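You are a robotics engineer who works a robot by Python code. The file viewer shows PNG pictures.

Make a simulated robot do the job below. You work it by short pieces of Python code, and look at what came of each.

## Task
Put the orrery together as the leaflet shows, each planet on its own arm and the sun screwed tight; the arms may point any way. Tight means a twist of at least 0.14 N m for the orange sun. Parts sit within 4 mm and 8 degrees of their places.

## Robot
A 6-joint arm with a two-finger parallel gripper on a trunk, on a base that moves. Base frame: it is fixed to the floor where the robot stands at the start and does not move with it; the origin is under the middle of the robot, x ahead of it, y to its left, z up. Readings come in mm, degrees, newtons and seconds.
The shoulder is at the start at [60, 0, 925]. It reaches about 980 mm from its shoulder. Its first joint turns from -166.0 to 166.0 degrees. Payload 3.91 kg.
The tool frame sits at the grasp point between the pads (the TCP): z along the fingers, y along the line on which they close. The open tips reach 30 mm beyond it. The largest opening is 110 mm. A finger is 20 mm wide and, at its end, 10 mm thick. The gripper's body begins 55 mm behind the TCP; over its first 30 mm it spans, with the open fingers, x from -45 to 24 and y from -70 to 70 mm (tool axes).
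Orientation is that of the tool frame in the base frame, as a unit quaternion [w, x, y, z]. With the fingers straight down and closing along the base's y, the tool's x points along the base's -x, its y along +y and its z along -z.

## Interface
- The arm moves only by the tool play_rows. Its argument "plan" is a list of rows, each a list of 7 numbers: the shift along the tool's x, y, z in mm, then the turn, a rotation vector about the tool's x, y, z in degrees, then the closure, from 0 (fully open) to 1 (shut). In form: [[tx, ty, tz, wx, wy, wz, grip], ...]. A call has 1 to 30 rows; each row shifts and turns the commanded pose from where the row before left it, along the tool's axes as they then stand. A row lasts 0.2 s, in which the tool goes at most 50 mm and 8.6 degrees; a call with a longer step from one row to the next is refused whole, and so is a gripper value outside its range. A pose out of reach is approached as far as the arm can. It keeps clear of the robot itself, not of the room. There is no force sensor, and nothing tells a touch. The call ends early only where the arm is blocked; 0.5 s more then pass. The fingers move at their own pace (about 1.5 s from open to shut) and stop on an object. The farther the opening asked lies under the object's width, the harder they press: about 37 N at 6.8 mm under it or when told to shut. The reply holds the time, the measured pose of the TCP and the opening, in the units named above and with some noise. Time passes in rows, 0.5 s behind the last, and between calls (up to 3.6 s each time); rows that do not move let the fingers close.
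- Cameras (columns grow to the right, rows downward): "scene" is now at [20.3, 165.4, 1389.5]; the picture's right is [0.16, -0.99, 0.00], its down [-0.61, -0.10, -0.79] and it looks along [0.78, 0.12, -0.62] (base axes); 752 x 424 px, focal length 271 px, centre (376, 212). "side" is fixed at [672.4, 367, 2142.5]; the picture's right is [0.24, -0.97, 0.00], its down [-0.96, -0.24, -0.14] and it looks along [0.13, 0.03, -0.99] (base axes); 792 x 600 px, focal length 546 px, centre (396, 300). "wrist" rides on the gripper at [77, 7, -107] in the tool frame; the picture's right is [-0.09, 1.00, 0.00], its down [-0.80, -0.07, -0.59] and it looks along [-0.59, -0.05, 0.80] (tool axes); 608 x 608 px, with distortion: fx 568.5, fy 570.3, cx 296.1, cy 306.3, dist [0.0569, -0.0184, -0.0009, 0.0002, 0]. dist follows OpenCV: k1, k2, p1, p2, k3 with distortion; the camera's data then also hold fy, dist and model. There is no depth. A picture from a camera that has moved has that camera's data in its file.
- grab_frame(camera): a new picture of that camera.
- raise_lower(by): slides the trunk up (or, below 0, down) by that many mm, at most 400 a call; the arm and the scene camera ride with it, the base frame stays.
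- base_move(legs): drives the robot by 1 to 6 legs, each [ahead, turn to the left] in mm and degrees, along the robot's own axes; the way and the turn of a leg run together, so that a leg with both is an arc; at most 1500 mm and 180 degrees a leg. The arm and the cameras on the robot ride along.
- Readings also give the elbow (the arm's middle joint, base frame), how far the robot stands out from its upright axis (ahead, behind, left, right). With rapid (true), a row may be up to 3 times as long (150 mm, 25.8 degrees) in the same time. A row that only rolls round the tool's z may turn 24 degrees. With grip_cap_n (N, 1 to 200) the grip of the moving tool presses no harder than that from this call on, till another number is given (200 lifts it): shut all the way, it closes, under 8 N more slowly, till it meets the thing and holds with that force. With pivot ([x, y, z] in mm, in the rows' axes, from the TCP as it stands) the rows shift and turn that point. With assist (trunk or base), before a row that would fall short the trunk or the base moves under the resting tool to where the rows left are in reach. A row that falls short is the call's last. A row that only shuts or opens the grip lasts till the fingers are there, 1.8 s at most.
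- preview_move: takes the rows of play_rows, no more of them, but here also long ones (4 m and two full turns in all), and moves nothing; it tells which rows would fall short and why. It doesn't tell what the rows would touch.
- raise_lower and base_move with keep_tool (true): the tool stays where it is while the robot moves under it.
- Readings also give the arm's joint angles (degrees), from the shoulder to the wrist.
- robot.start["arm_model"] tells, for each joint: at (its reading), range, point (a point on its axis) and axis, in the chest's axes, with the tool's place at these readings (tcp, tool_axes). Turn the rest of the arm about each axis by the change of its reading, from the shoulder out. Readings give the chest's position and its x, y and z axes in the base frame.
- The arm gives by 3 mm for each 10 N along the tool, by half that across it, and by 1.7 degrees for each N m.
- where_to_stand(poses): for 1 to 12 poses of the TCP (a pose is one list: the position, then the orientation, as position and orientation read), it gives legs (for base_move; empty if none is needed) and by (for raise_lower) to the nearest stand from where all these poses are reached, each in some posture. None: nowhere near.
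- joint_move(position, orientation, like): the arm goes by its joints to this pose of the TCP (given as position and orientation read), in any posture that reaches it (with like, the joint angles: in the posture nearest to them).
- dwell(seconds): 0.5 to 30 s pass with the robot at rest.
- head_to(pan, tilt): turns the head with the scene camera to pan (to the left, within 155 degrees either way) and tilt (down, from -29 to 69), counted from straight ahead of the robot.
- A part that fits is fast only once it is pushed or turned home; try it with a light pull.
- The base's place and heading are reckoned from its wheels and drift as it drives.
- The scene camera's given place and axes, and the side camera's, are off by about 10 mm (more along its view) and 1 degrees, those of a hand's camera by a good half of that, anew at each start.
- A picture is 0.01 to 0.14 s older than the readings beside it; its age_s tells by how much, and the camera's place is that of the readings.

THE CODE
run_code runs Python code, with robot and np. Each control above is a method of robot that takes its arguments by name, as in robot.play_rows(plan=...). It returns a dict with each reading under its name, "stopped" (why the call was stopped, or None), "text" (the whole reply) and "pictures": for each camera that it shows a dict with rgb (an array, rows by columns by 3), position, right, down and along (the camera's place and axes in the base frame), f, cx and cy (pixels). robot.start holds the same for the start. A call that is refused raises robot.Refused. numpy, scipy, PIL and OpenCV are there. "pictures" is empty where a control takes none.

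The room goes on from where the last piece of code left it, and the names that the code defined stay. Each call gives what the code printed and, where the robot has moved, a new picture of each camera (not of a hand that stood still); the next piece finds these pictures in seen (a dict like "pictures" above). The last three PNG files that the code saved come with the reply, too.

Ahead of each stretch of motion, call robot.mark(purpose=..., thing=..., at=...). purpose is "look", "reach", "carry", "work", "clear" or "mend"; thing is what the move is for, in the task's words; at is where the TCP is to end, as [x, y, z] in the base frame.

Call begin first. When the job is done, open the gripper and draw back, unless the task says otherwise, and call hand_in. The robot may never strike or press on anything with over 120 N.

Request:
begin()

```text
The code runs in /workdir/runs/start0.
t: 0.0
position: [407.4, -133.7, 1025.0]
orientation: [0.001, 0.0, 1.0, 0.001]
opening: 110.0
joint angles: [21.2, -3.5, 0.0, 114.2, 0.0, 69.2, -21.2]
elbow: [75.7, -4.0, 1329.4]
trunk travel left (down, up): [-350.0, 260.0]
robot x, y, heading: [3.6, -2.2, -0.1]
stands out: [458.0, 260.0, 263.0, 263.0]
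chest position: [0.5, 0.9, 924.8]
chest axes: [[1.0, 0.0, 0.0], [0.0, 1.0, 0.0], [0.0, 0.0, 1.0]]
head pan, tilt: [9.0, 38.2]
at 0 s; pictures: scene, wrist, side
```

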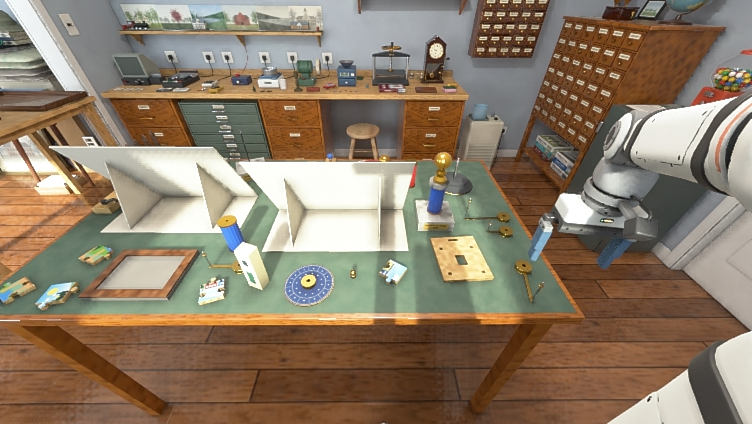

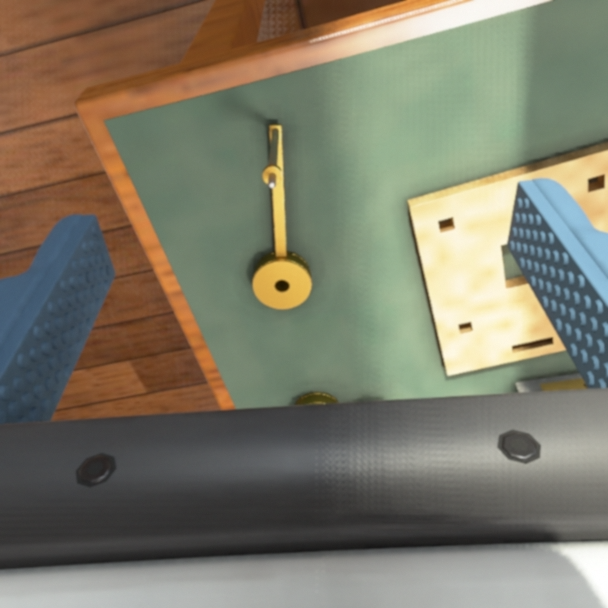

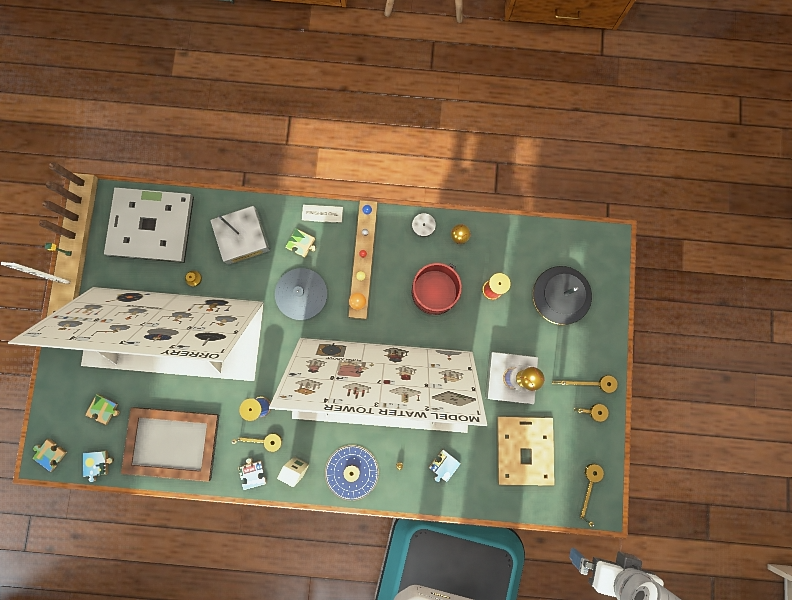

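```python
from PIL import Image
import cv2, json
print(robot.start.keys())
for k,v in robot.start.items():
    if k!='pictures': print(k, v)
P=robot.start['pictures']
for c in P:
    print(c,{k:v for k,v in P[c].items() if k!='rgb'})
def crop(img,box,s,name,rot=0):
    im=Image.fromarray(img).crop(box)
    im=im.resize((int(im.width*s),int(im.height*s)),Image.LANCZOS)
    if rot: im=im.rotate(rot,expand=True)
    im.save(name)
crop(P['side']['rgb'],(0,270,280,390),5,'a.png',180)
crop(P['side']['rgb'],(260,180,650,540),3.5,'b.png')
crop(P['side']['rgb'],(0,150,330,520),3.5,'c.png')
```

```text
dict_keys(['stopped', 'text', 't', 'position', 'orientation', 'opening', 'joint angles', 'elbow', 'trunk travel left (down, up)', 'robot x, y, heading', 'stands out', 'chest position', 'chest axes', 'head pan, tilt', 'pictures', 'arm_model'])
stopped None
text t: 0.0
position: [407.4, -133.7, 1025.0]
orientation: [0.001, 0.0, 1.0, 0.001]
opening: 110.0
joint angles: [21.2, -3.5, 0.0, 114.2, 0.0, 69.2, -21.2]
elbow: [75.7, -4.0, 1329.4]
trunk travel left (down, up): [-350.0, 260.0]
robot x, y, heading: [3.6, -2.2, -0.1]
stands out: [458.0, 260.0, 263.0, 263.0]
chest position: [0.5, 0.9, 924.8]
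chest axes: [[1.0, 0.0, 0.0], [0.0, 1.0, 0.0], [0.0, 0.0, 1.0]]
head pan, tilt: [9.0, 38.2]
t 0.0
position [407.4, -133.7, 1025.0]
orientation [0.001, 0.0, 1.0, 0.001]
opening 110.0
joint angles [21.2, -3.5, 0.0, 114.2, 0.0, 69.2, -21.2]
elbow [75.7, -4.0, 1329.4]
trunk travel left (down, up) [-350.0, 260.0]
robot x, y, heading [3.6, -2.2, -0.1]
stands out [458.0, 260.0, 263.0, 263.0]
chest position [0.5, 0.9, 924.8]
chest axes [[1.0, 0.0, 0.0], [0.0, 1.0, 0.0], [0.0, 0.0, 1.0]]
head pan, tilt [9.0, 38.2]
arm_model {'at': [21.16, -3.46, 0.0, 114.24, 0.0, 69.23, -21.16], 'range': [[-164.0, 164.0], [-84.0, 118.0], [0.0, 0.0], [2.0, 147.0], [-164.0, 164.0], [-115.0, 115.0], [-172.0, 172.0]], 'point': [[60.0, 0.0, -159.8], [60.0, 0.0, 0.2], [53.2, 2.6, 119.9], [72.6, -4.9, 401.7], [188.3, -49.7, 395.1], [407.7, -134.6, 305.8], [407.7, -134.6, 235.8]], 'axis': [[0.0, 0.0, -1.0], [0.3609, 0.9326, 0.0], [0.0, 0.0, 0.0], [0.3609, 0.9326, 0.0], [0.872, -0.3374, -0.3547], [0.3609, 0.9326, 0.0], [0.0, 0.0, -1.0]], 'slides': [False, False, False, False, False, False, False], 'tcp': [407.7, -134.6, 100.8], 'tool_axes': [[-1.0, 0.0, 0.0], [0.0, 1.0, 0.0], [0.0, 0.0, -1.0]]}
scene {'position': array([  20.3,  165.4, 1389.5]), 'right': array([ 0.157 , -0.9876,  0.    ]), 'down': array([-0.6108, -0.0971, -0.7858]), 'along': array([ 0.776 ,  0.1234, -0.6185]), 'f': 271.4, 'cx': 376.0, 'cy': 212.0, 'age_s': 0.032}
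wrist {'position': array([ 329.9, -128.5, 1133.7]), 'right': array([8.710e-02, 9.962e-01, 3.000e-04]), 'down': array([ 0.8001, -0.07  ,  0.5958]), 'along': array([ 0.5935, -0.0516, -0.8032]), 'f': 568.5, 'cx': 296.1, 'cy': 306.3, 'fy': 570.3, 'dist': array([ 0.0569, -0.0184, -0.0009,  0.0002,  0.    ]), 'model': 'radial', 'age_s': 0.035}
side {'position': array([ 672.4,  367. , 2142.5]), 'right': array([ 0.2402, -0.9707,  0.    ]), 'down': array([-0.9615, -0.2379, -0.1377]), 'along': array([ 0.1336,  0.0331, -0.9905]), 'f': 545.8, 'cx': 396.0, 'cy': 300.0, 'age_s': 0.026}
at 0 s; pictures: a.png, b.png, c.png
```

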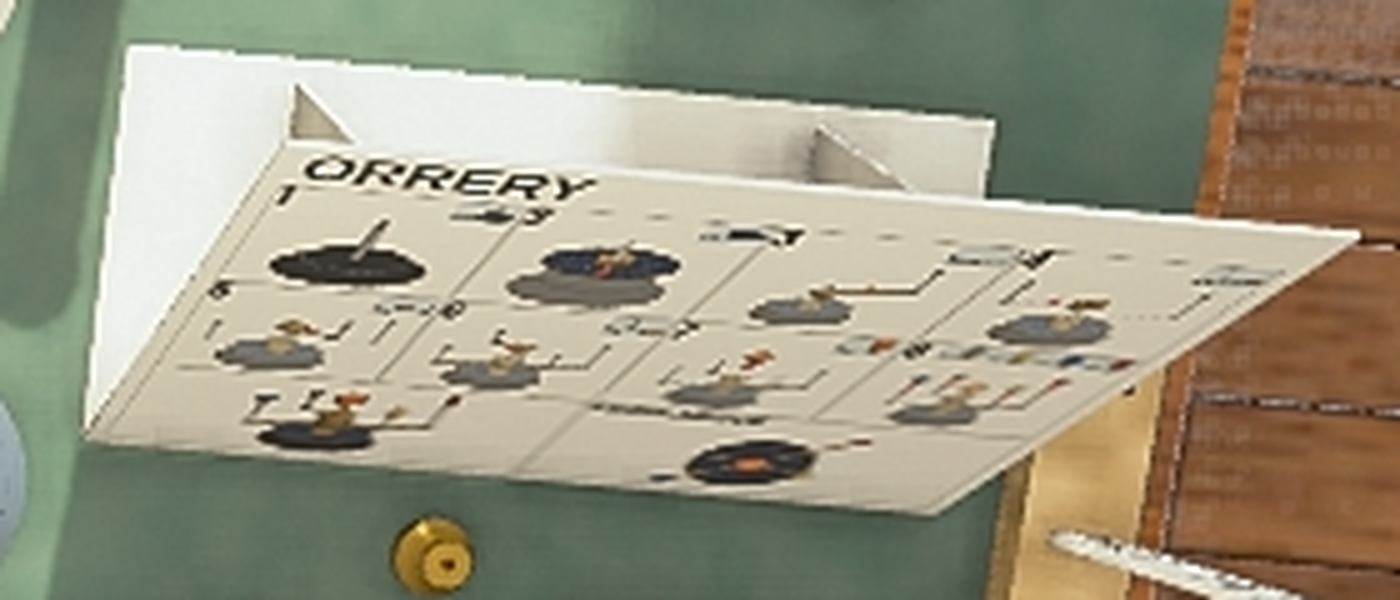

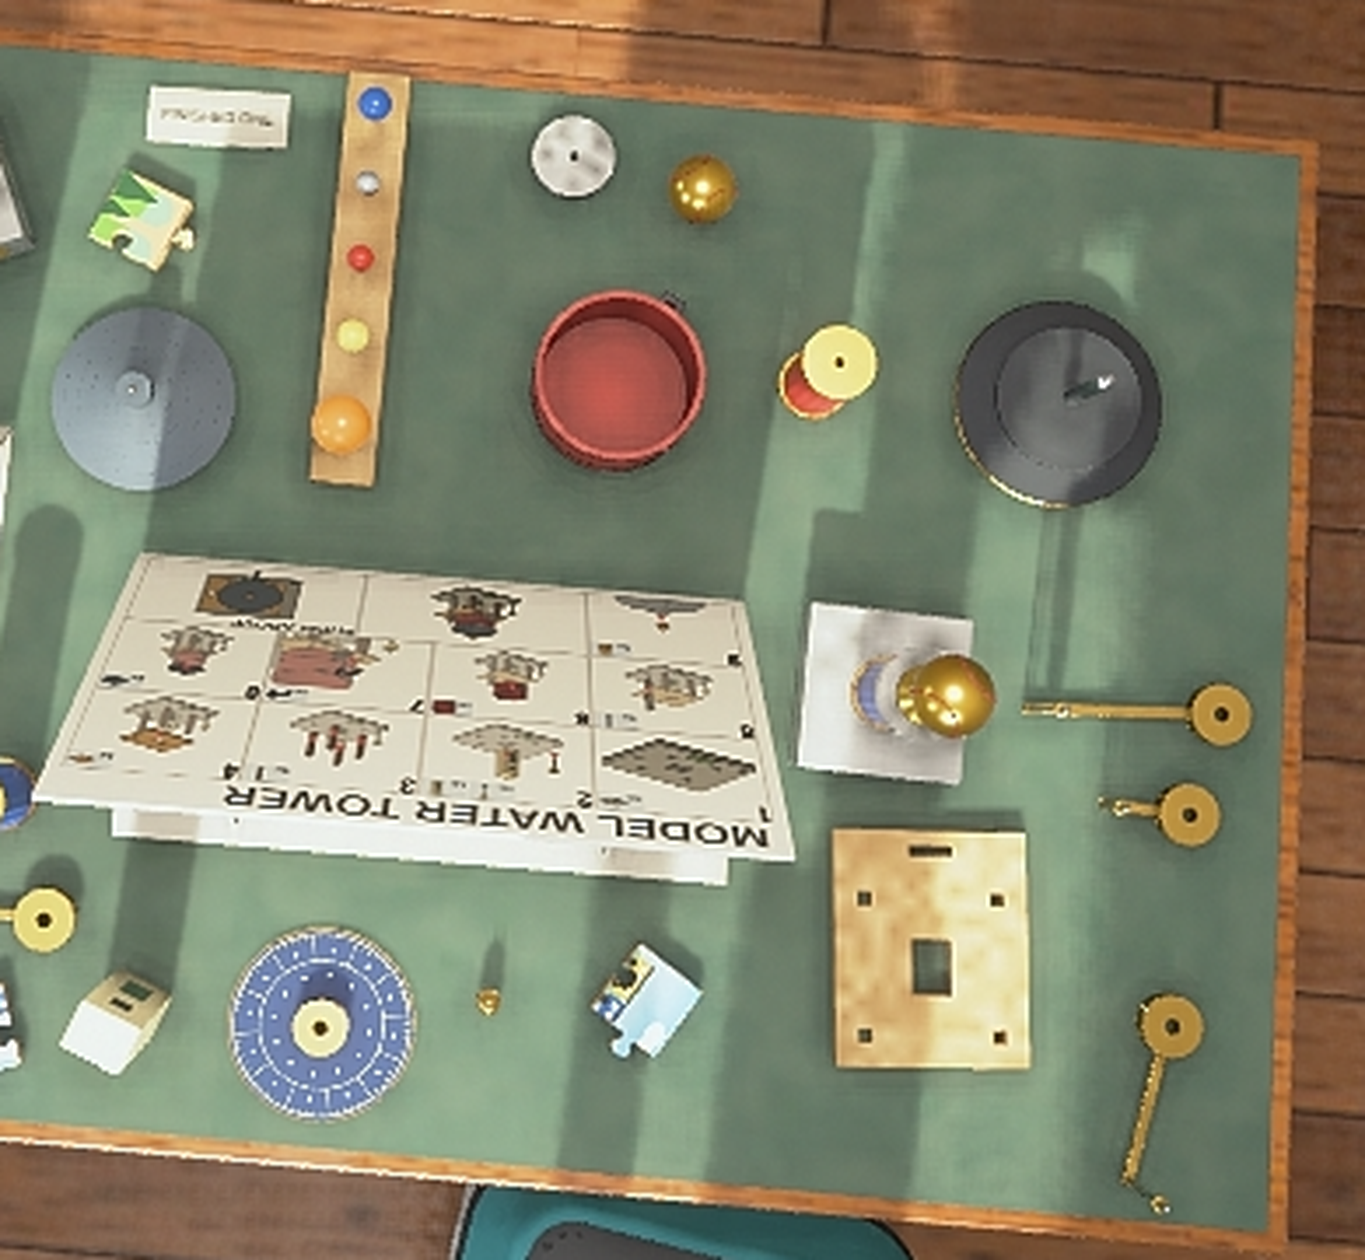

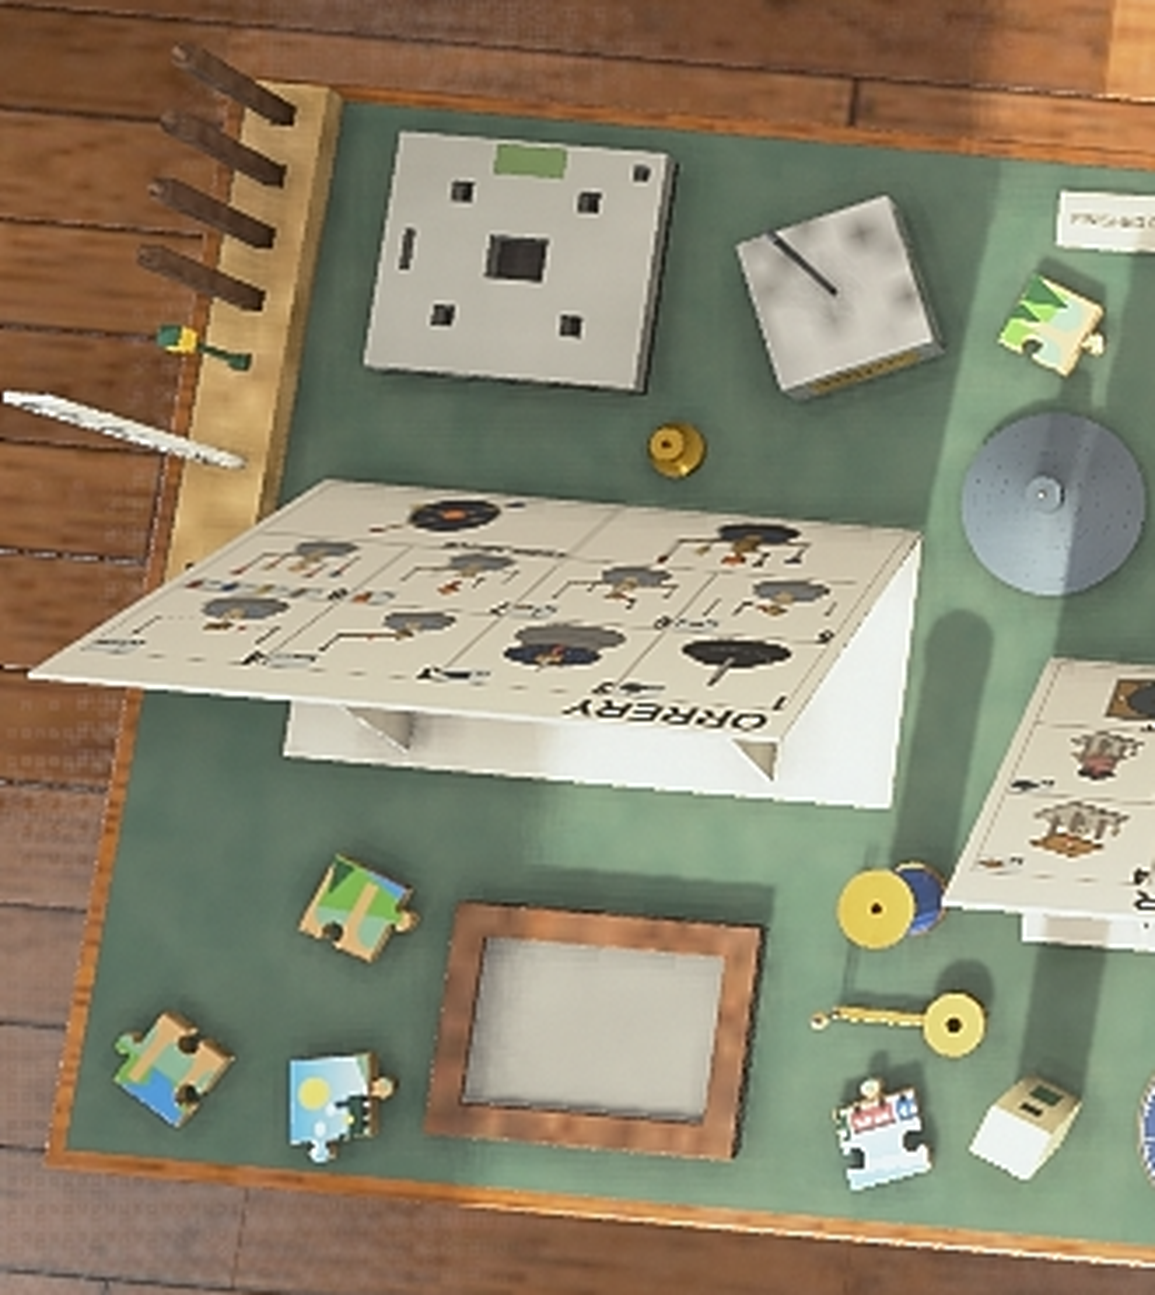

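```python
def grab(cam,n=1):
    ims=[];r=None
    for i in range(n):
        r=robot.grab_frame(camera=cam)
        p=r['pictures'][cam]
        ims.append(p['rgb'].astype(np.float32))
    p=dict(p); p['rgb']=np.clip(np.mean(ims,0)+0.5,0,255).astype(np.uint8); p['f32']=np.mean(ims,0)
    return p
S0=grab('side',8)
C0=grab('scene',6)
W0=grab('wrist',3)
r=robot.grab_frame(camera='side'); print(r['text'])
def ray(p,u,v):
    if 'dist' in p:
        K=np.array([[p['f'],0,p['cx']],[0,p['fy'],p['cy']],[0,0,1]])
        x,y=cv2.undistortPoints(np.array([[[u,v]]],dtype=np.float64),K,np.array(p['dist']))[0,0]
    else:
        x=(u-p['cx'])/p['f'];y=(v-p['cy'])/p['f']
    d=x*np.array(p['right'])+y*np.array(p['down'])+np.array(p['along'])
    return np.array(p['position']),d/np.linalg.norm(d)
def onz(p,u,v,z):
    o,d=ray(p,u,v); return o+d*(z-o[2])/d[2]
def proj(p,X):
    X=np.atleast_2d(X).astype(float)-np.array(p['position'])
    c=np.stack([X@p['right'],X@p['down'],X@p['along']],1)
    x=c[:,0]/c[:,2];y=c[:,1]/c[:,2]
    if 'dist' in p:
        k1,k2,p1,p2,k3=p['dist'];r2=x*x+y*y;k=1+k1*r2+k2*r2**2+k3*r2**3
        x,y=x*k+2*p1*x*y+p2*(r2+2*x*x),y*k+p1*(r2+2*y*y)+2*p2*x*y
        return np.stack([x*p['f']+p['cx'],y*p['fy']+p['cy']],1)
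    return np.stack([x*p['f']+p['cx'],y*p['f']+p['cy']],1)
def tri(obs):
    A=np.zeros((3,3));b=np.zeros(3);R=[]
    for p,u,v in obs:
        o,d=ray(p,u,v);M=np.eye(3)-np.outer(d,d);A+=M;b+=M@o;R.append((o,M))
    X=np.linalg.solve(A,b)
    return X,[round(float(np.linalg.norm(M@(X-o))),1) for o,M in R]
# rectify leaflet
src=np.float32([[222.5,361.3],[8,343],[93,287],[263,302.5]])
dst=np.float32([[0,0],[1400,0],[1400,900],[0,900]])
H=cv2.getPerspectiveTransform(src,dst)
Image.fromarray(cv2.warpPerspective(S0['rgb'],H,(1400,900),flags=cv2.INTER_CUBIC)).save('a.png')
crop(C0['rgb'],(376,130,600,330),6,'b.png')
crop(C0['rgb'],(170,140,400,330),6,'c.png')
print(tri([(C0,584,319),(S0,627,535)]))
print(tri([(C0,523,267),(S0,595,473),(W0,282,286)]))
print(tri([(C0,309,281),(S0,351.5,473.5)]))
print(tri([(C0,443,158),(S0,532,378)]))
```

```text
taken
(array([ 440.46028   , -257.24456338,  794.01558359]), [7.0, 7.0])
(array([ 563.48341362, -153.54347462,  804.24335323]), [8.7, 7.3, 8.6])
(array([428.03724803, 410.17744121, 814.32062849]), [4.2, 4.2])
(array([ 733.9534066 ,   94.49924936, 1035.72486802]), [6.3, 6.3])
at 0 s; pictures: a.png, b.png, c.png
```

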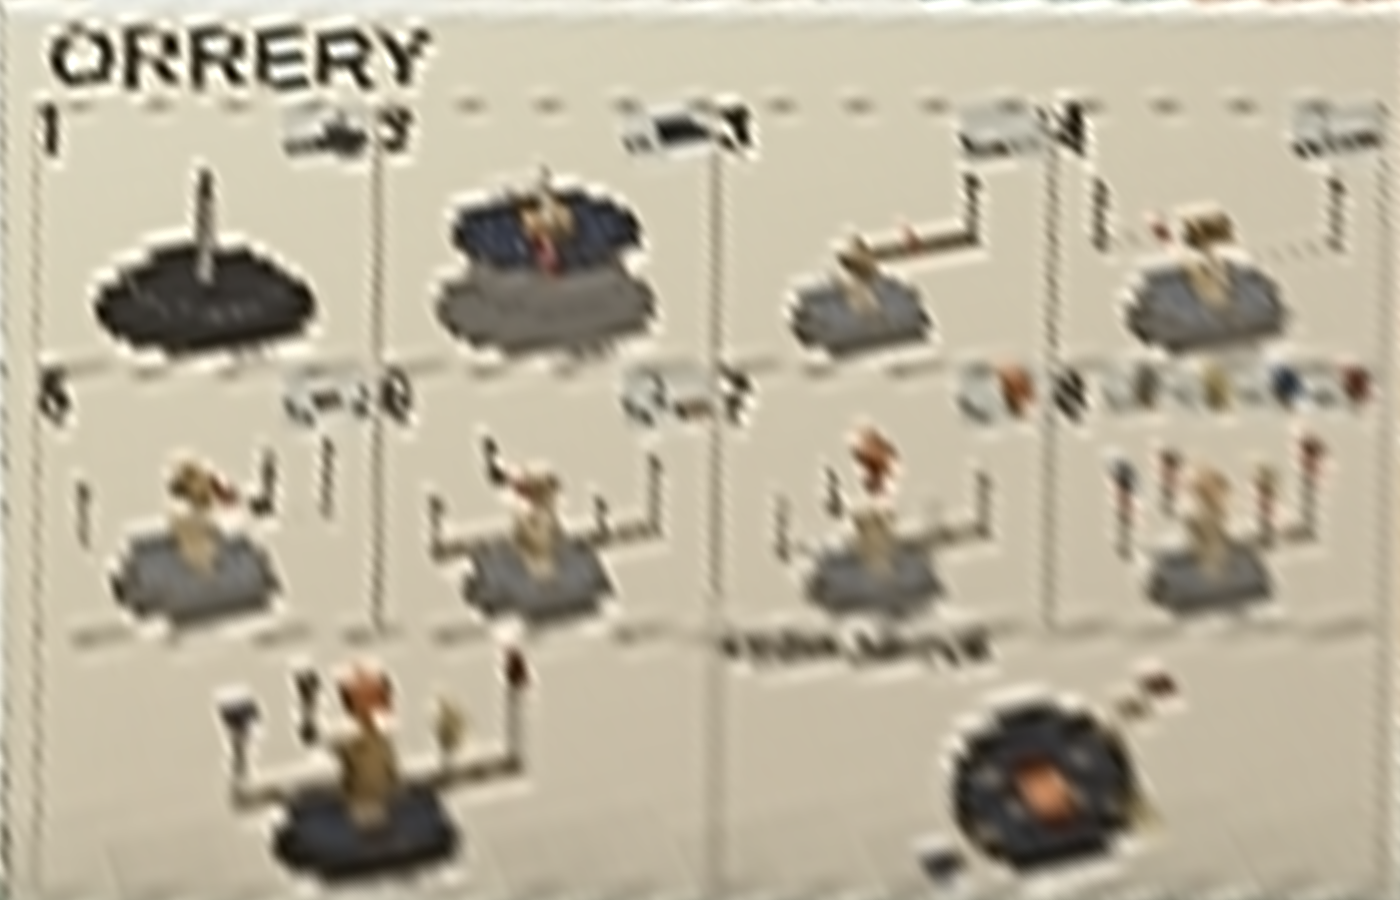

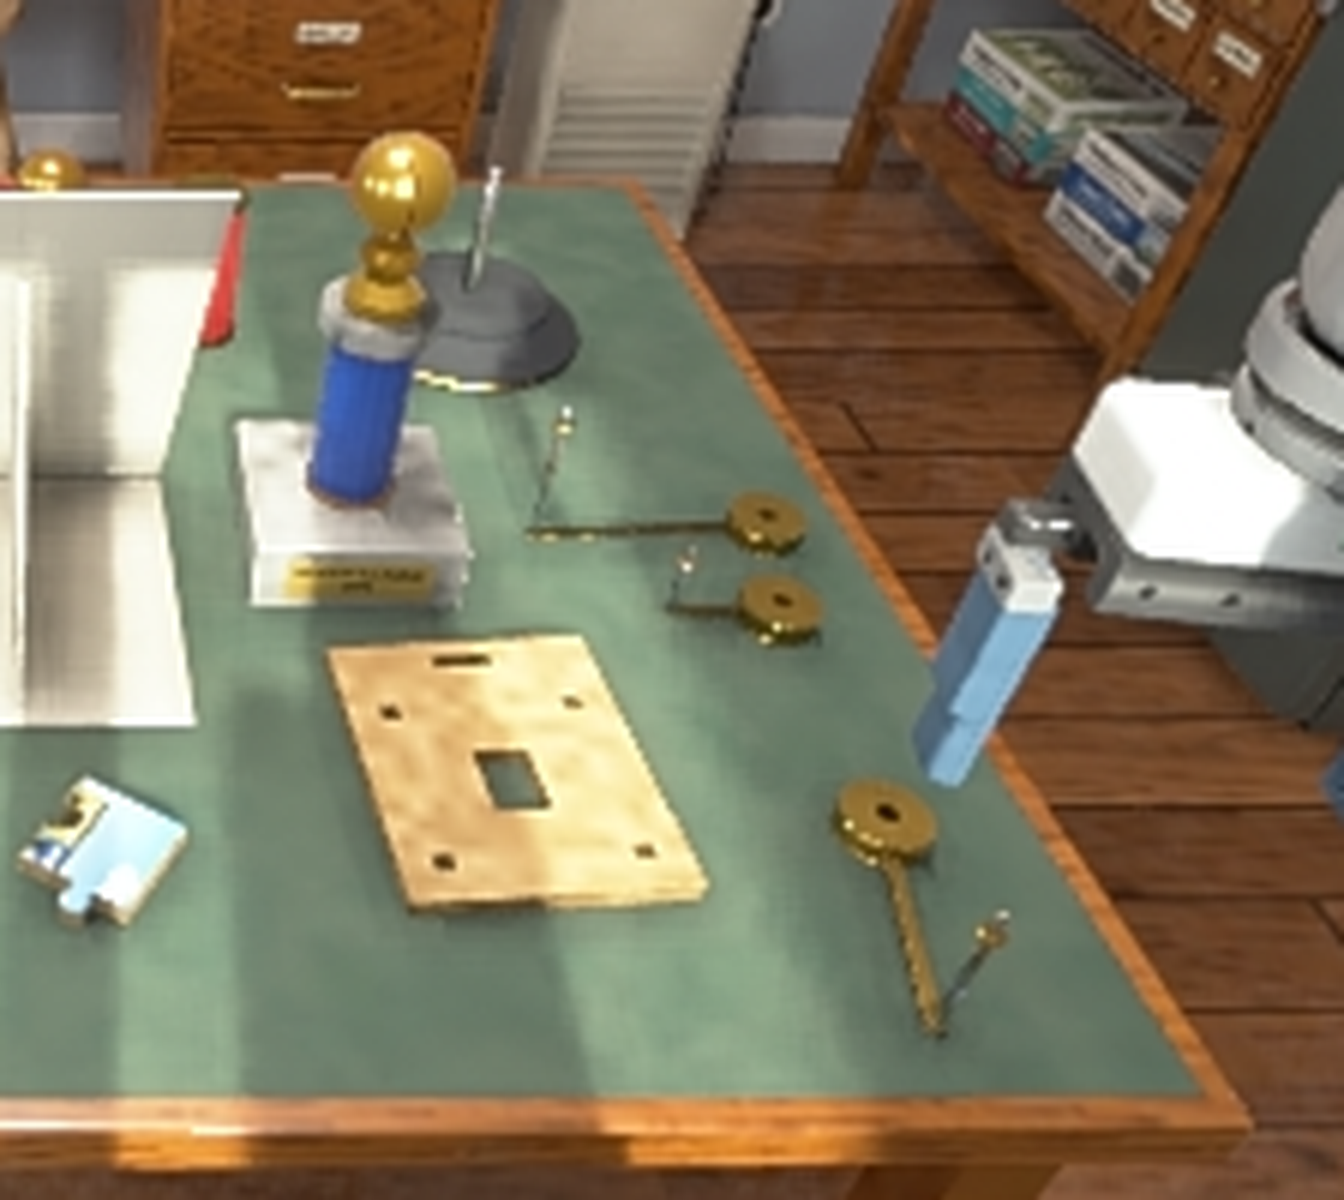

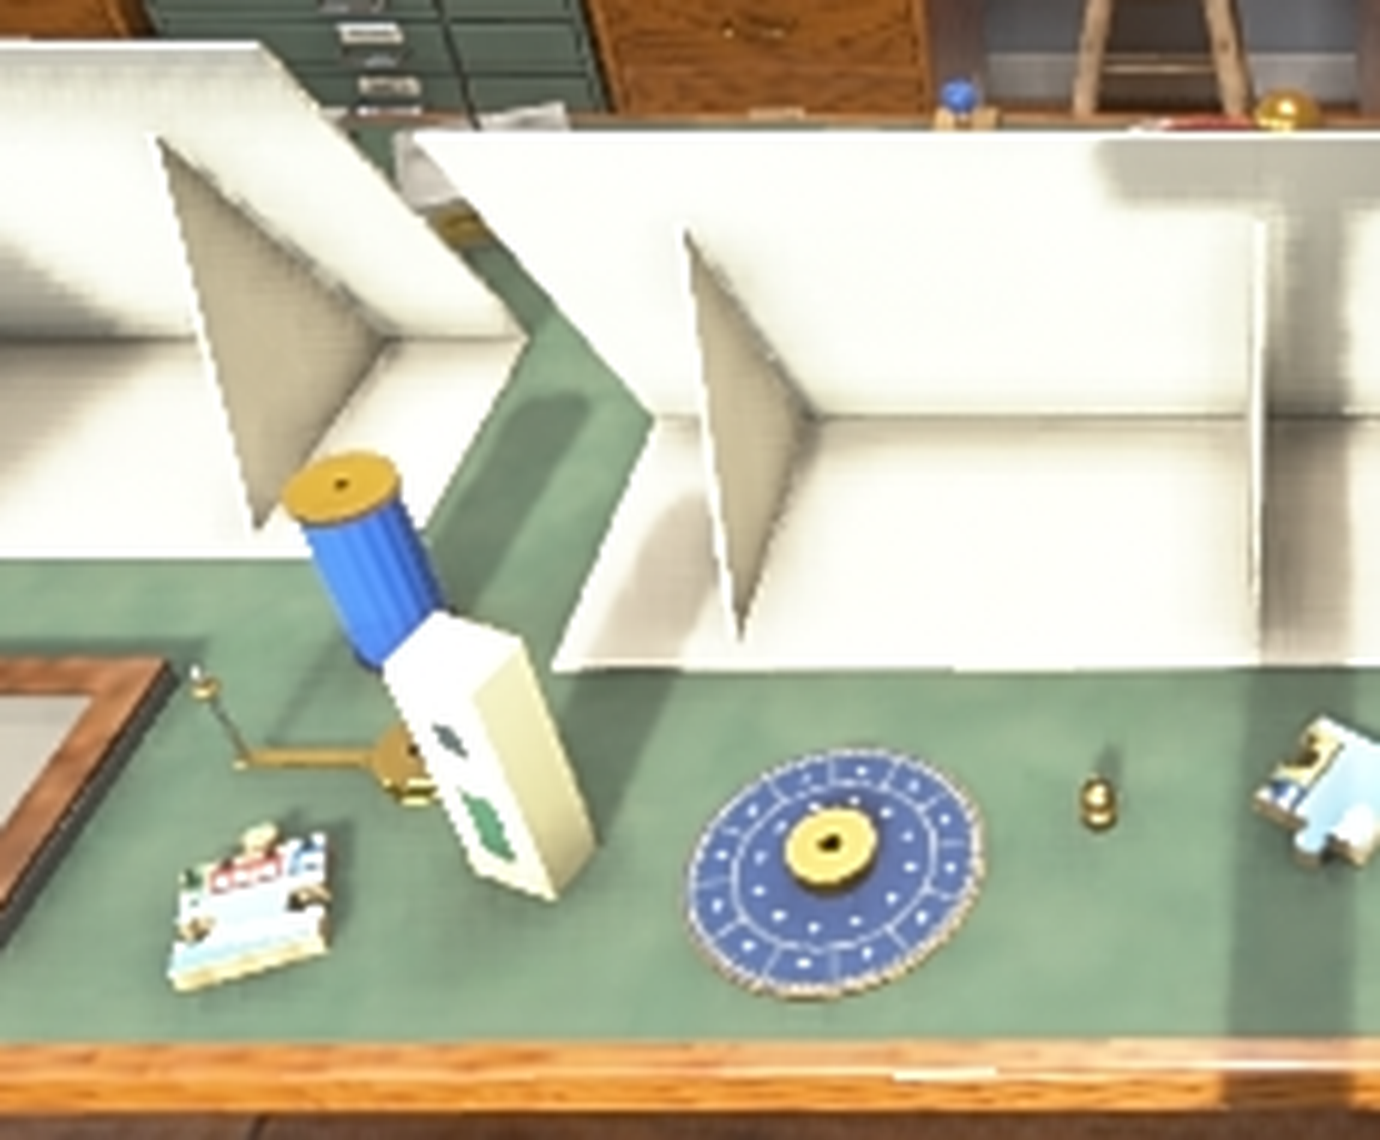

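```python
for i in range(4):
    r=robot.grab_frame(camera='wrist'); p=r['pictures']['wrist']; print({k:v for k,v in r.items() if k not in('pictures',)}, p['position'],p['along'])
ZT=785
pts={'corner nr':(627,535),'corner fr':(637,220),'corner nl':(13,482),'base':(562,295.5),'arm1hub':(609,384),'arm1tip':(553,383),'arm4hub':(600,413),'arm4tip':(575,409.5),'arm2hub':(595,473),'arm2tip':(582.5,517),'dial':(351.5,473.5),'arm3hub':(272.5,443),'arm3tip':(237,440),'sun':(357.5,301),'yel':(360.5,276),'red':(363,254),'grey':(365,232),'blue':(367,210),'trophy':(513,378),'redcol':(492,290),'tank':(436,290)}
for k,(u,v) in pts.items(): print(k,onz(S0,u,v,ZT+10).round(0))
for z in (250,500,700,765,900): print(z,onz(S0,440,586,z).round(0),onz(S0,400,588,z).round(0),onz(S0,480,597,z).round(0),onz(S0,460,524,z).round(0))
crop(S0['rgb'],(340,480,720,600),4,'a.png')
crop(S0['rgb'],(520,240,650,540),5,'b.png')
crop(W0['rgb'],(200,90,380,330),5,'c.png')
import inspect
print([m for m in dir(robot) if not m.startswith('_')])
```

```text
{'stopped': None, 'text': 'taken', 'taken': ''} [ 329.9 -128.5 1133.7] [ 0.5935 -0.0516 -0.8032]
{'stopped': None, 'text': 'taken', 'taken': ''} [ 329.9 -128.5 1133.7] [ 0.5935 -0.0516 -0.8032]
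{'stopped': None, 'text': 'taken', 'taken': ''} [ 329.9 -128.5 1133.7] [ 0.5935 -0.0516 -0.8032]
{'stopped': None, 'text': 'taken', 'taken': ''} [ 329.9 -128.5 1133.7] [ 0.5935 -0.0516 -0.8032]
corner nr [ 443. -249.  795.]
corner fr [1201. -134.  795.]
corner nl [ 210. 1193.  795.]
base [965.  13. 795.]
arm1hub [ 778. -142.  795.]
arm1tip [748.  -9. 795.]
arm4hub [ 705. -134.  795.]
arm4tip [698. -74. 795.]
arm2hub [ 563. -149.  795.]
arm2tip [ 458. -140.  795.]
dial [423. 415. 795.]
arm3hub [446. 617. 795.]
arm3tip [432. 702. 795.]
sun [829. 505. 795.]
yel [892. 513. 795.]
red [948. 521. 795.]
grey [1004.  530.  795.]
blue [1061.  540.  795.]
trophy [736.  88. 795.]
redcol [936. 185. 795.]
tank [903. 321. 795.]
250 [ 48.  65. 250.] [ 10. 190. 250.] [ 46. -70. 250.] [252.  45. 250.]
500 [130. 105. 500.] [ 98. 213. 500.] [129. -12. 500.] [307.  87. 500.]
700 [196. 136. 700.] [168. 232. 700.] [195.  34. 700.] [352. 121. 700.]
765 [218. 147. 765.] [190. 238. 765.] [216.  49. 765.] [366. 132. 765.]
900 [262. 168. 900.] [238. 251. 900.] [261.  80. 900.] [396. 155. 900.]
['Refused', 'start']
at 0 s; pictures: a.png, b.png, c.png
```

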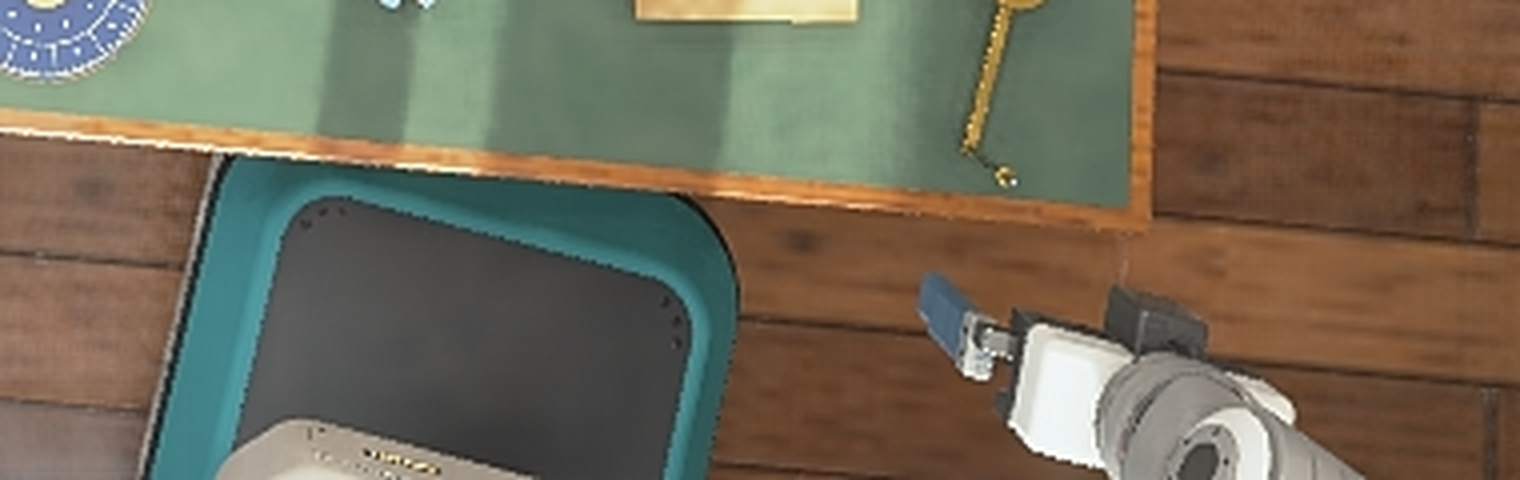

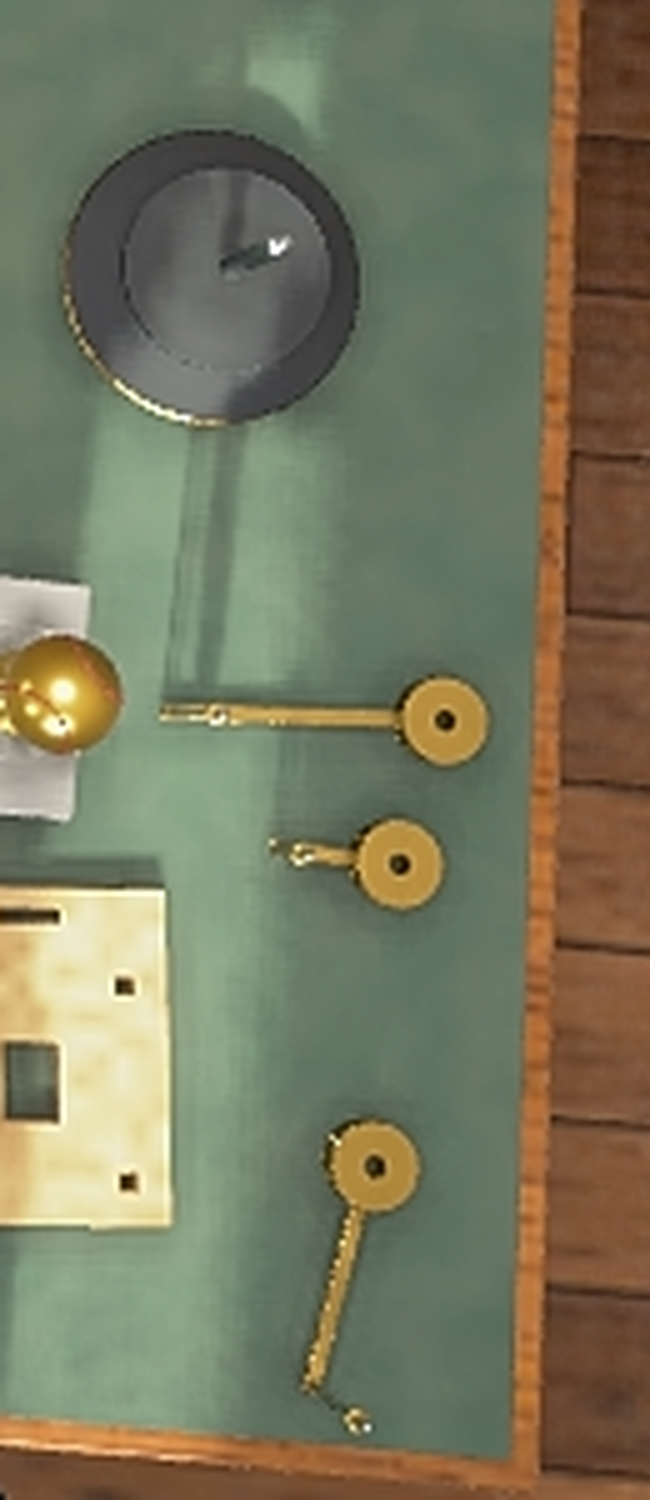

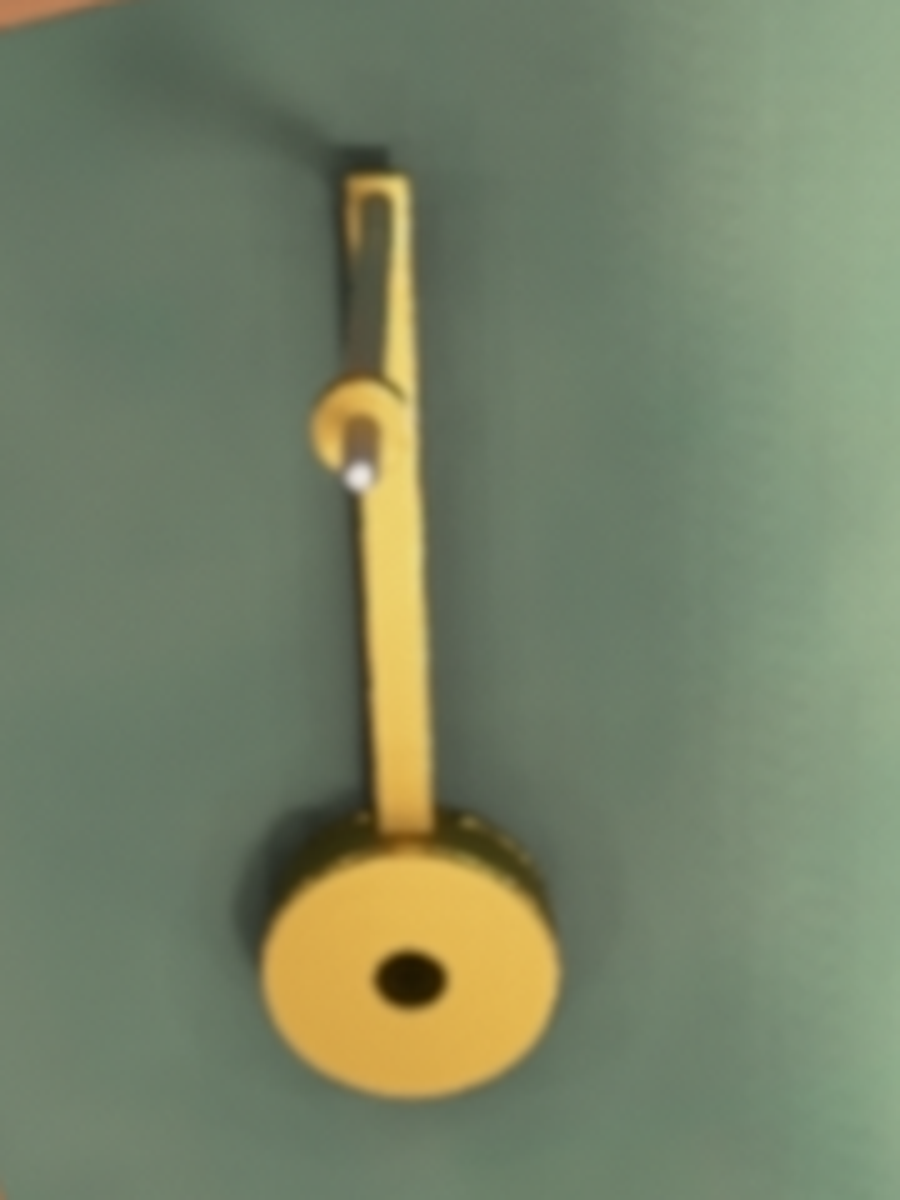

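```python
def show(r):
    print(' | '.join(f'{k}: {v}' for k,v in r.items() if k not in('pictures','text','chest axes','arm_model')))
robot.mark(purpose='look',thing='room between the trunk, the table leg and the table',at=[407,-134,1025])
r=robot.head_to(pan=-55,tilt=58); show(r)
C1=grab('scene',4)
crop(C1['rgb'],(0,0,752,424),2,'a.png')
for n,(u,v) in {'leg foot':(477,412),'leg foot L':(160,413),'grey cab':(597,252),'white':(684,270),'wood cab leg':(517,162),'heater':(490,162),'stool':(352,160),'desk':(290,157)}.items(): print(n,onz(C0,u,v,0).round(0))
```

```text
stopped: None | t: 1.8 | position: [407.4, -133.7, 1025.0] | orientation: [0.001, 0.0, 1.0, 0.001] | opening: 110.0 | joint angles: [21.2, -3.5, 0.0, 114.2, 0.0, 69.2, -21.2] | elbow: [75.7, -4.0, 1329.4] | trunk travel left (down, up): [-350.0, 260.0] | robot x, y, heading: [3.6, -2.2, -0.1] | stands out: [458.0, 260.0, 263.0, 263.0] | chest position: [0.5, 0.9, 924.8] | head pan, tilt: [-55.0, 57.9]
leg foot [ 466. -201.    0.]
leg foot L [ 250. 1135.    0.]
grey cab [ 1560. -1150.     0.]
white [ 1476. -1633.     0.]
wood cab leg [2866. -925.    0.]
heater [2820. -637.   -0.]
stool [2631.  846.    0.]
desk [2592. 1545.    0.]
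at 2 s; pictures: scene, wrist, side, a.png
```

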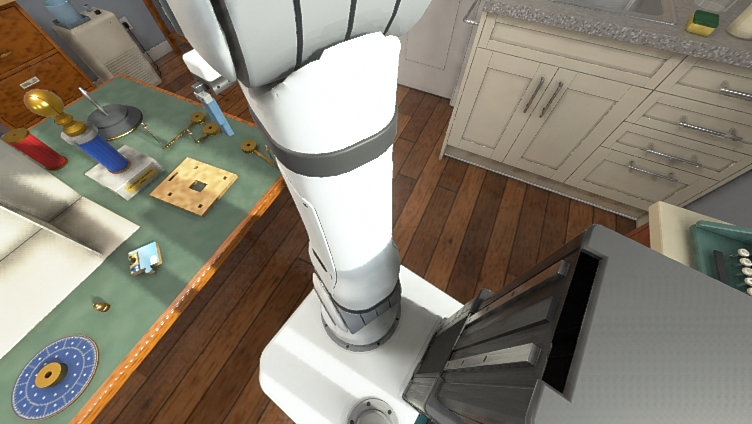

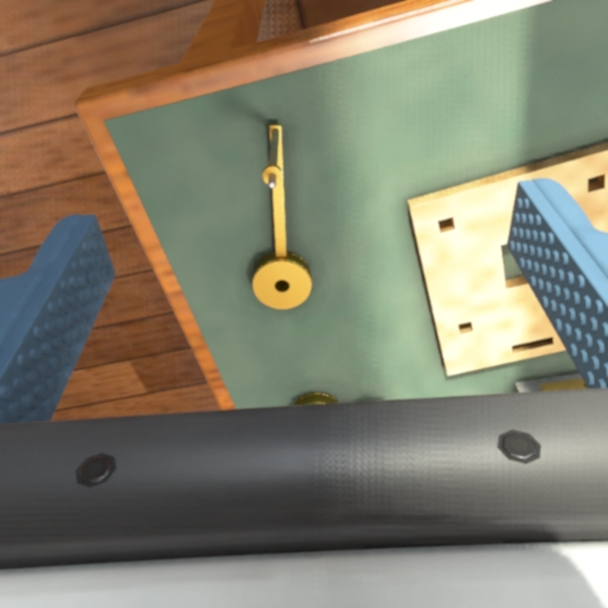

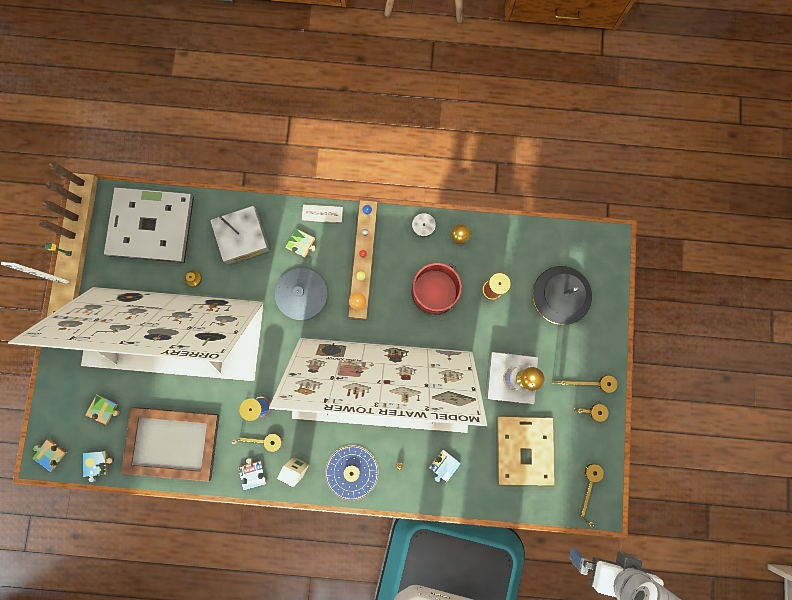

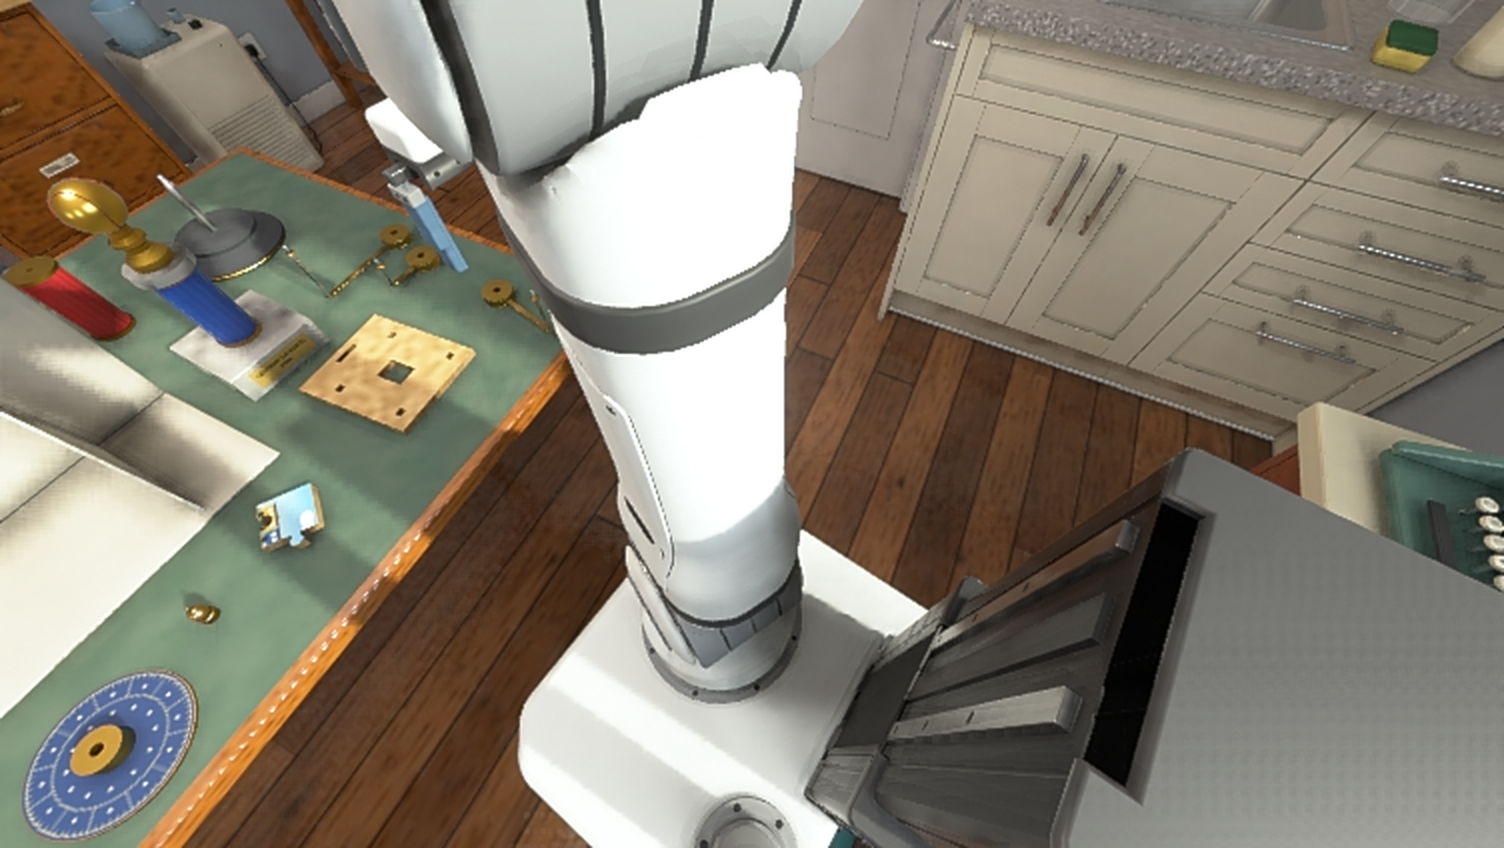

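```python
print({k:v for k,v in C1.items() if k not in('rgb','f32')})
for z in (550,600,640,680,720,760):
    print(z,'flange c',proj(C1,[60.5,0.9,z]).round(0),'shelf FL',onz(C1,260,365,z).round(0),'front edge',onz(C1,290,318,z).round(0),onz(C1,310,295,z).round(0),'right',onz(C1,402,266,z).round(0),onz(C1,462,304,z).round(0),'left',onz(C1,265,392,z).round(0),onz(C1,298,423,z).round(0))
for n,(u,v) in {'kitchen':(441,158),'k2':(638,222),'door':(400,84),'door2':(450,98)}.items(): print(n,onz(C1,u,v,0).round(0))
print(onz(C1,655,202,800).round(0),onz(C1,484,0,900).round(0))
# shaft top
print(tri([(C0,458.5,158.3),(S0,576,289),(C1,80.5,88.5)]))
print(tri([(C0,455,177.7),(S0,565,293),(C1,106,114)]))
print('trophy',tri([(C0,443,160),(S0,532,378.5),(C1,43,102)]))
print('dialhub',tri([(C0,308.3,280.5),(S0,351.5,473.7),(C1,48,375)]))
print('a2hub',tri([(C0,523.5,265.3),(S0,595,473.2),(C1,248.5,145),(W0,282,286)]))
print('a1hub',tri([(C0,503.8,215.7),(S0,609,384),(C1,197.5,116.5)]))
print('a4hub',tri([(C0,506.2,230),(S0,600,413),(C1,211,128)]))
print('bluecol top',tri([(C0,226.8,220.6),(S0,250.3,409.5)]))
print('house top',tri([(C0,248,244),(S0,288,480)]))
print('leaflet tower top R',tri([(C0,416,162),(S0,487,425.5)]),tri([(C0,238,162),(S0,270,409)]))
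print('a3 pin',tri([(C0,202.5,252),(S0,234,441.5)]))
print('a2 pin',tri([(C0,543.2,282.5),(S0,592.5,524.5),(W0,271.8,185.3)]))
print('a1 pin',tri([(C0,470.4,198),(S0,565,383)]))
print('redcol top',tri([(C1,17,136),(S0,499.8,283.5)]))
```

```text
{'position': array([ -32.3,   87. , 1359. ]), 'right': array([-0.8188, -0.574 ,  0.    ]), 'down': array([-0.4865,  0.694 , -0.5307]), 'along': array([ 0.3046, -0.4346, -0.8475]), 'f': 271.4, 'cx': 376.0, 'cy': 212.0, 'age_s': 0.017}
550 flange c [[366. 329.]] shelf FL [236. 229. 550.] front edge [255. 101. 550.] [252.  21. 550.] right [  78. -211.  550.] [-127. -213.  550.] left [181. 263. 550.] [ 72. 260. 550.]
600 flange c [[366. 326.]] shelf FL [219. 221. 600.] front edge [237. 100. 600.] [234.  25. 600.] right [  71. -193.  600.] [-121. -195.  600.] left [168. 252. 600.] [ 65. 250. 600.]
640 flange c [[365. 323.]] shelf FL [206. 214. 640.] front edge [223. 100. 640.] [220.  28. 640.] right [  65. -178.  640.] [-116. -180.  640.] left [158. 243. 640.] [ 60. 241. 640.]
680 flange c [[365. 320.]] shelf FL [193. 207. 680.] front edge [208.  99. 680.] [206.  31. 680.] right [  60. -163.  680.] [-111. -165.  680.] left [147. 234. 680.] [ 55. 232. 680.]
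720 flange c [[364. 317.]] shelf FL [180. 200. 720.] front edge [194.  98. 720.] [192.  35. 720.] right [  54. -149.  720.] [-107. -150.  720.] left [136. 226. 720.] [ 50. 224. 720.]
760 flange c [[363. 313.]] shelf FL [166. 193. 760.] front edge [180.  97. 760.] [178.  38. 760.] right [  49. -134.  760.] [-102. -135.  760.] left [126. 217. 760.] [ 45. 215. 760.]
kitchen [  344. -1214.     0.]
k2 [ -822. -1423.     0.]
door [ 1018. -1762.     0.]
door2 [  589. -1833.     0.]
[-383. -622.  800.] [  348. -1191.   900.]
(array([958.19550598,   9.41720194, 931.065687  ]), [1.2, 11.0, 11.0])
(array([961.5235796 ,   8.74377445, 849.16048718]), [3.5, 12.0, 11.2])
trophy (array([ 733.78310873,   89.39169982, 1032.94969116]), [2.4, 10.5, 9.3])
dialhub (array([429.69734335, 407.53575899, 817.07088525]), [0.9, 7.0, 7.4])
a2hub (array([ 561.35122379, -153.24915372,  819.38528747]), [4.4, 12.8, 13.8, 14.5])
a1hub (array([ 775.18924137, -142.09335785,  827.34448166]), [1.8, 11.3, 12.1])
a4hub (array([ 703.22585909, -134.52863167,  826.4764275 ]), [1.4, 11.4, 11.6])
bluecol top (array([522.89454489, 663.30335828, 906.97805846]), [0.5, 0.5])
house top (array([409.53913541, 530.66005207, 947.91429864]), [6.4, 6.4])
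leaflet tower top R (array([ 623.34094422,  168.87505771, 1074.75146338]), [6.4, 6.4]) (array([ 552.6171879 ,  587.39684054, 1077.76769802]), [1.3, 1.3])
a3 pin (array([438.59289584, 691.46261874, 865.81029666]), [1.9, 1.9])
a2 pin (array([ 456.67113063, -145.87826553,  873.64248201]), [9.8, 10.5, 9.7])
a1 pin (array([748.09246738, -11.2413401 , 900.29890479]), [5.1, 5.1])
redcol top (array([933.74799689, 178.36311521, 913.72145757]), [8.9, 8.9])
at 2 s; pictures: none, as the robot has not moved
```

```python
from scipy.spatial.transform import Rotation as Rot, Slerp
import pickle
def Rq(q): return Rot.from_quat([q[1],q[2],q[3],q[0]])
def qR(R): q=R.as_quat(); return [float(q[3]),float(q[0]),float(q[1]),float(q[2])]
def down(yaw): # fingers down; yaw = direction in which the camera looks (tool -x)
    return Rot.from_euler('z',yaw,degrees=True)*Rot.from_quat([0,1,0,0])
ST={'r':r,'grip':0.0}
def upd(r,pr=True):
    ST['r']=r; ST['p']=np.array(r['position'],float); ST['R']=Rq(r['orientation'])
    if pr:
        e=(ST['R']*down(0).inv()).as_euler('xyz',degrees=True)
        print('t',r['t'],'pos',r['position'],'rpy',e.round(2),'open',r['opening'],'J',r['joint angles'],'stop',r['stopped'],'trunk',r['trunk travel left (down, up)'],'base',r['robot x, y, heading'])
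    return r
upd(r)
pv=robot.preview_move(plan=[[40,0,0,0,0,8,0]]); print(pv)
robot.mark(purpose='reach',thing='orrery base (stand within reach of it)',at=[407,-134,1275])
r=upd(robot.raise_lower(by=250))
print(r['text'])
```

```text
t 1.8 pos [407.4, -133.7, 1025.0] rpy [ 0.11 -0.11 -0.  ] open 110.0 J [21.2, -3.5, 0.0, 114.2, 0.0, 69.2, -21.2] stop None trunk [-350.0, 260.0] base [3.6, -2.2, -0.1]
{'stopped': None, 'text': 'every row is in reach', 'every row is in reach': '', 'pictures': {}}
t 5.1 pos [407.8, -133.9, 1274.0] rpy [ 0.11 -0.11 -0.  ] open 110.0 J [21.2, -3.4, 0.0, 114.3, 0.0, 69.1, -21.2] stop None trunk [-600.0, 10.0] base [3.6, -2.2, -0.1]
t: 5.1
position: [407.8, -133.9, 1274.0]
orientation: [0.001, 0.0, 1.0, 0.001]
opening: 110.0
joint angles: [21.2, -3.4, 0.0, 114.3, 0.0, 69.1, -21.2]
elbow: [71.2, -4.0, 1576.0]
trunk travel left (down, up): [-600.0, 10.0]
robot x, y, heading: [3.6, -2.2, -0.1]
stands out: [458.0, 260.0, 263.0, 263.0]
chest position: [1.0, 0.5, 1175.0]
chest axes: [[1.0, 0.0, -0.0001], [0.0, 1.0, 0.0001], [0.0001, -0.0001, 1.0]]
head pan, tilt: [-55.0, 57.9]
at 5 s; pictures: scene, wrist, side
```

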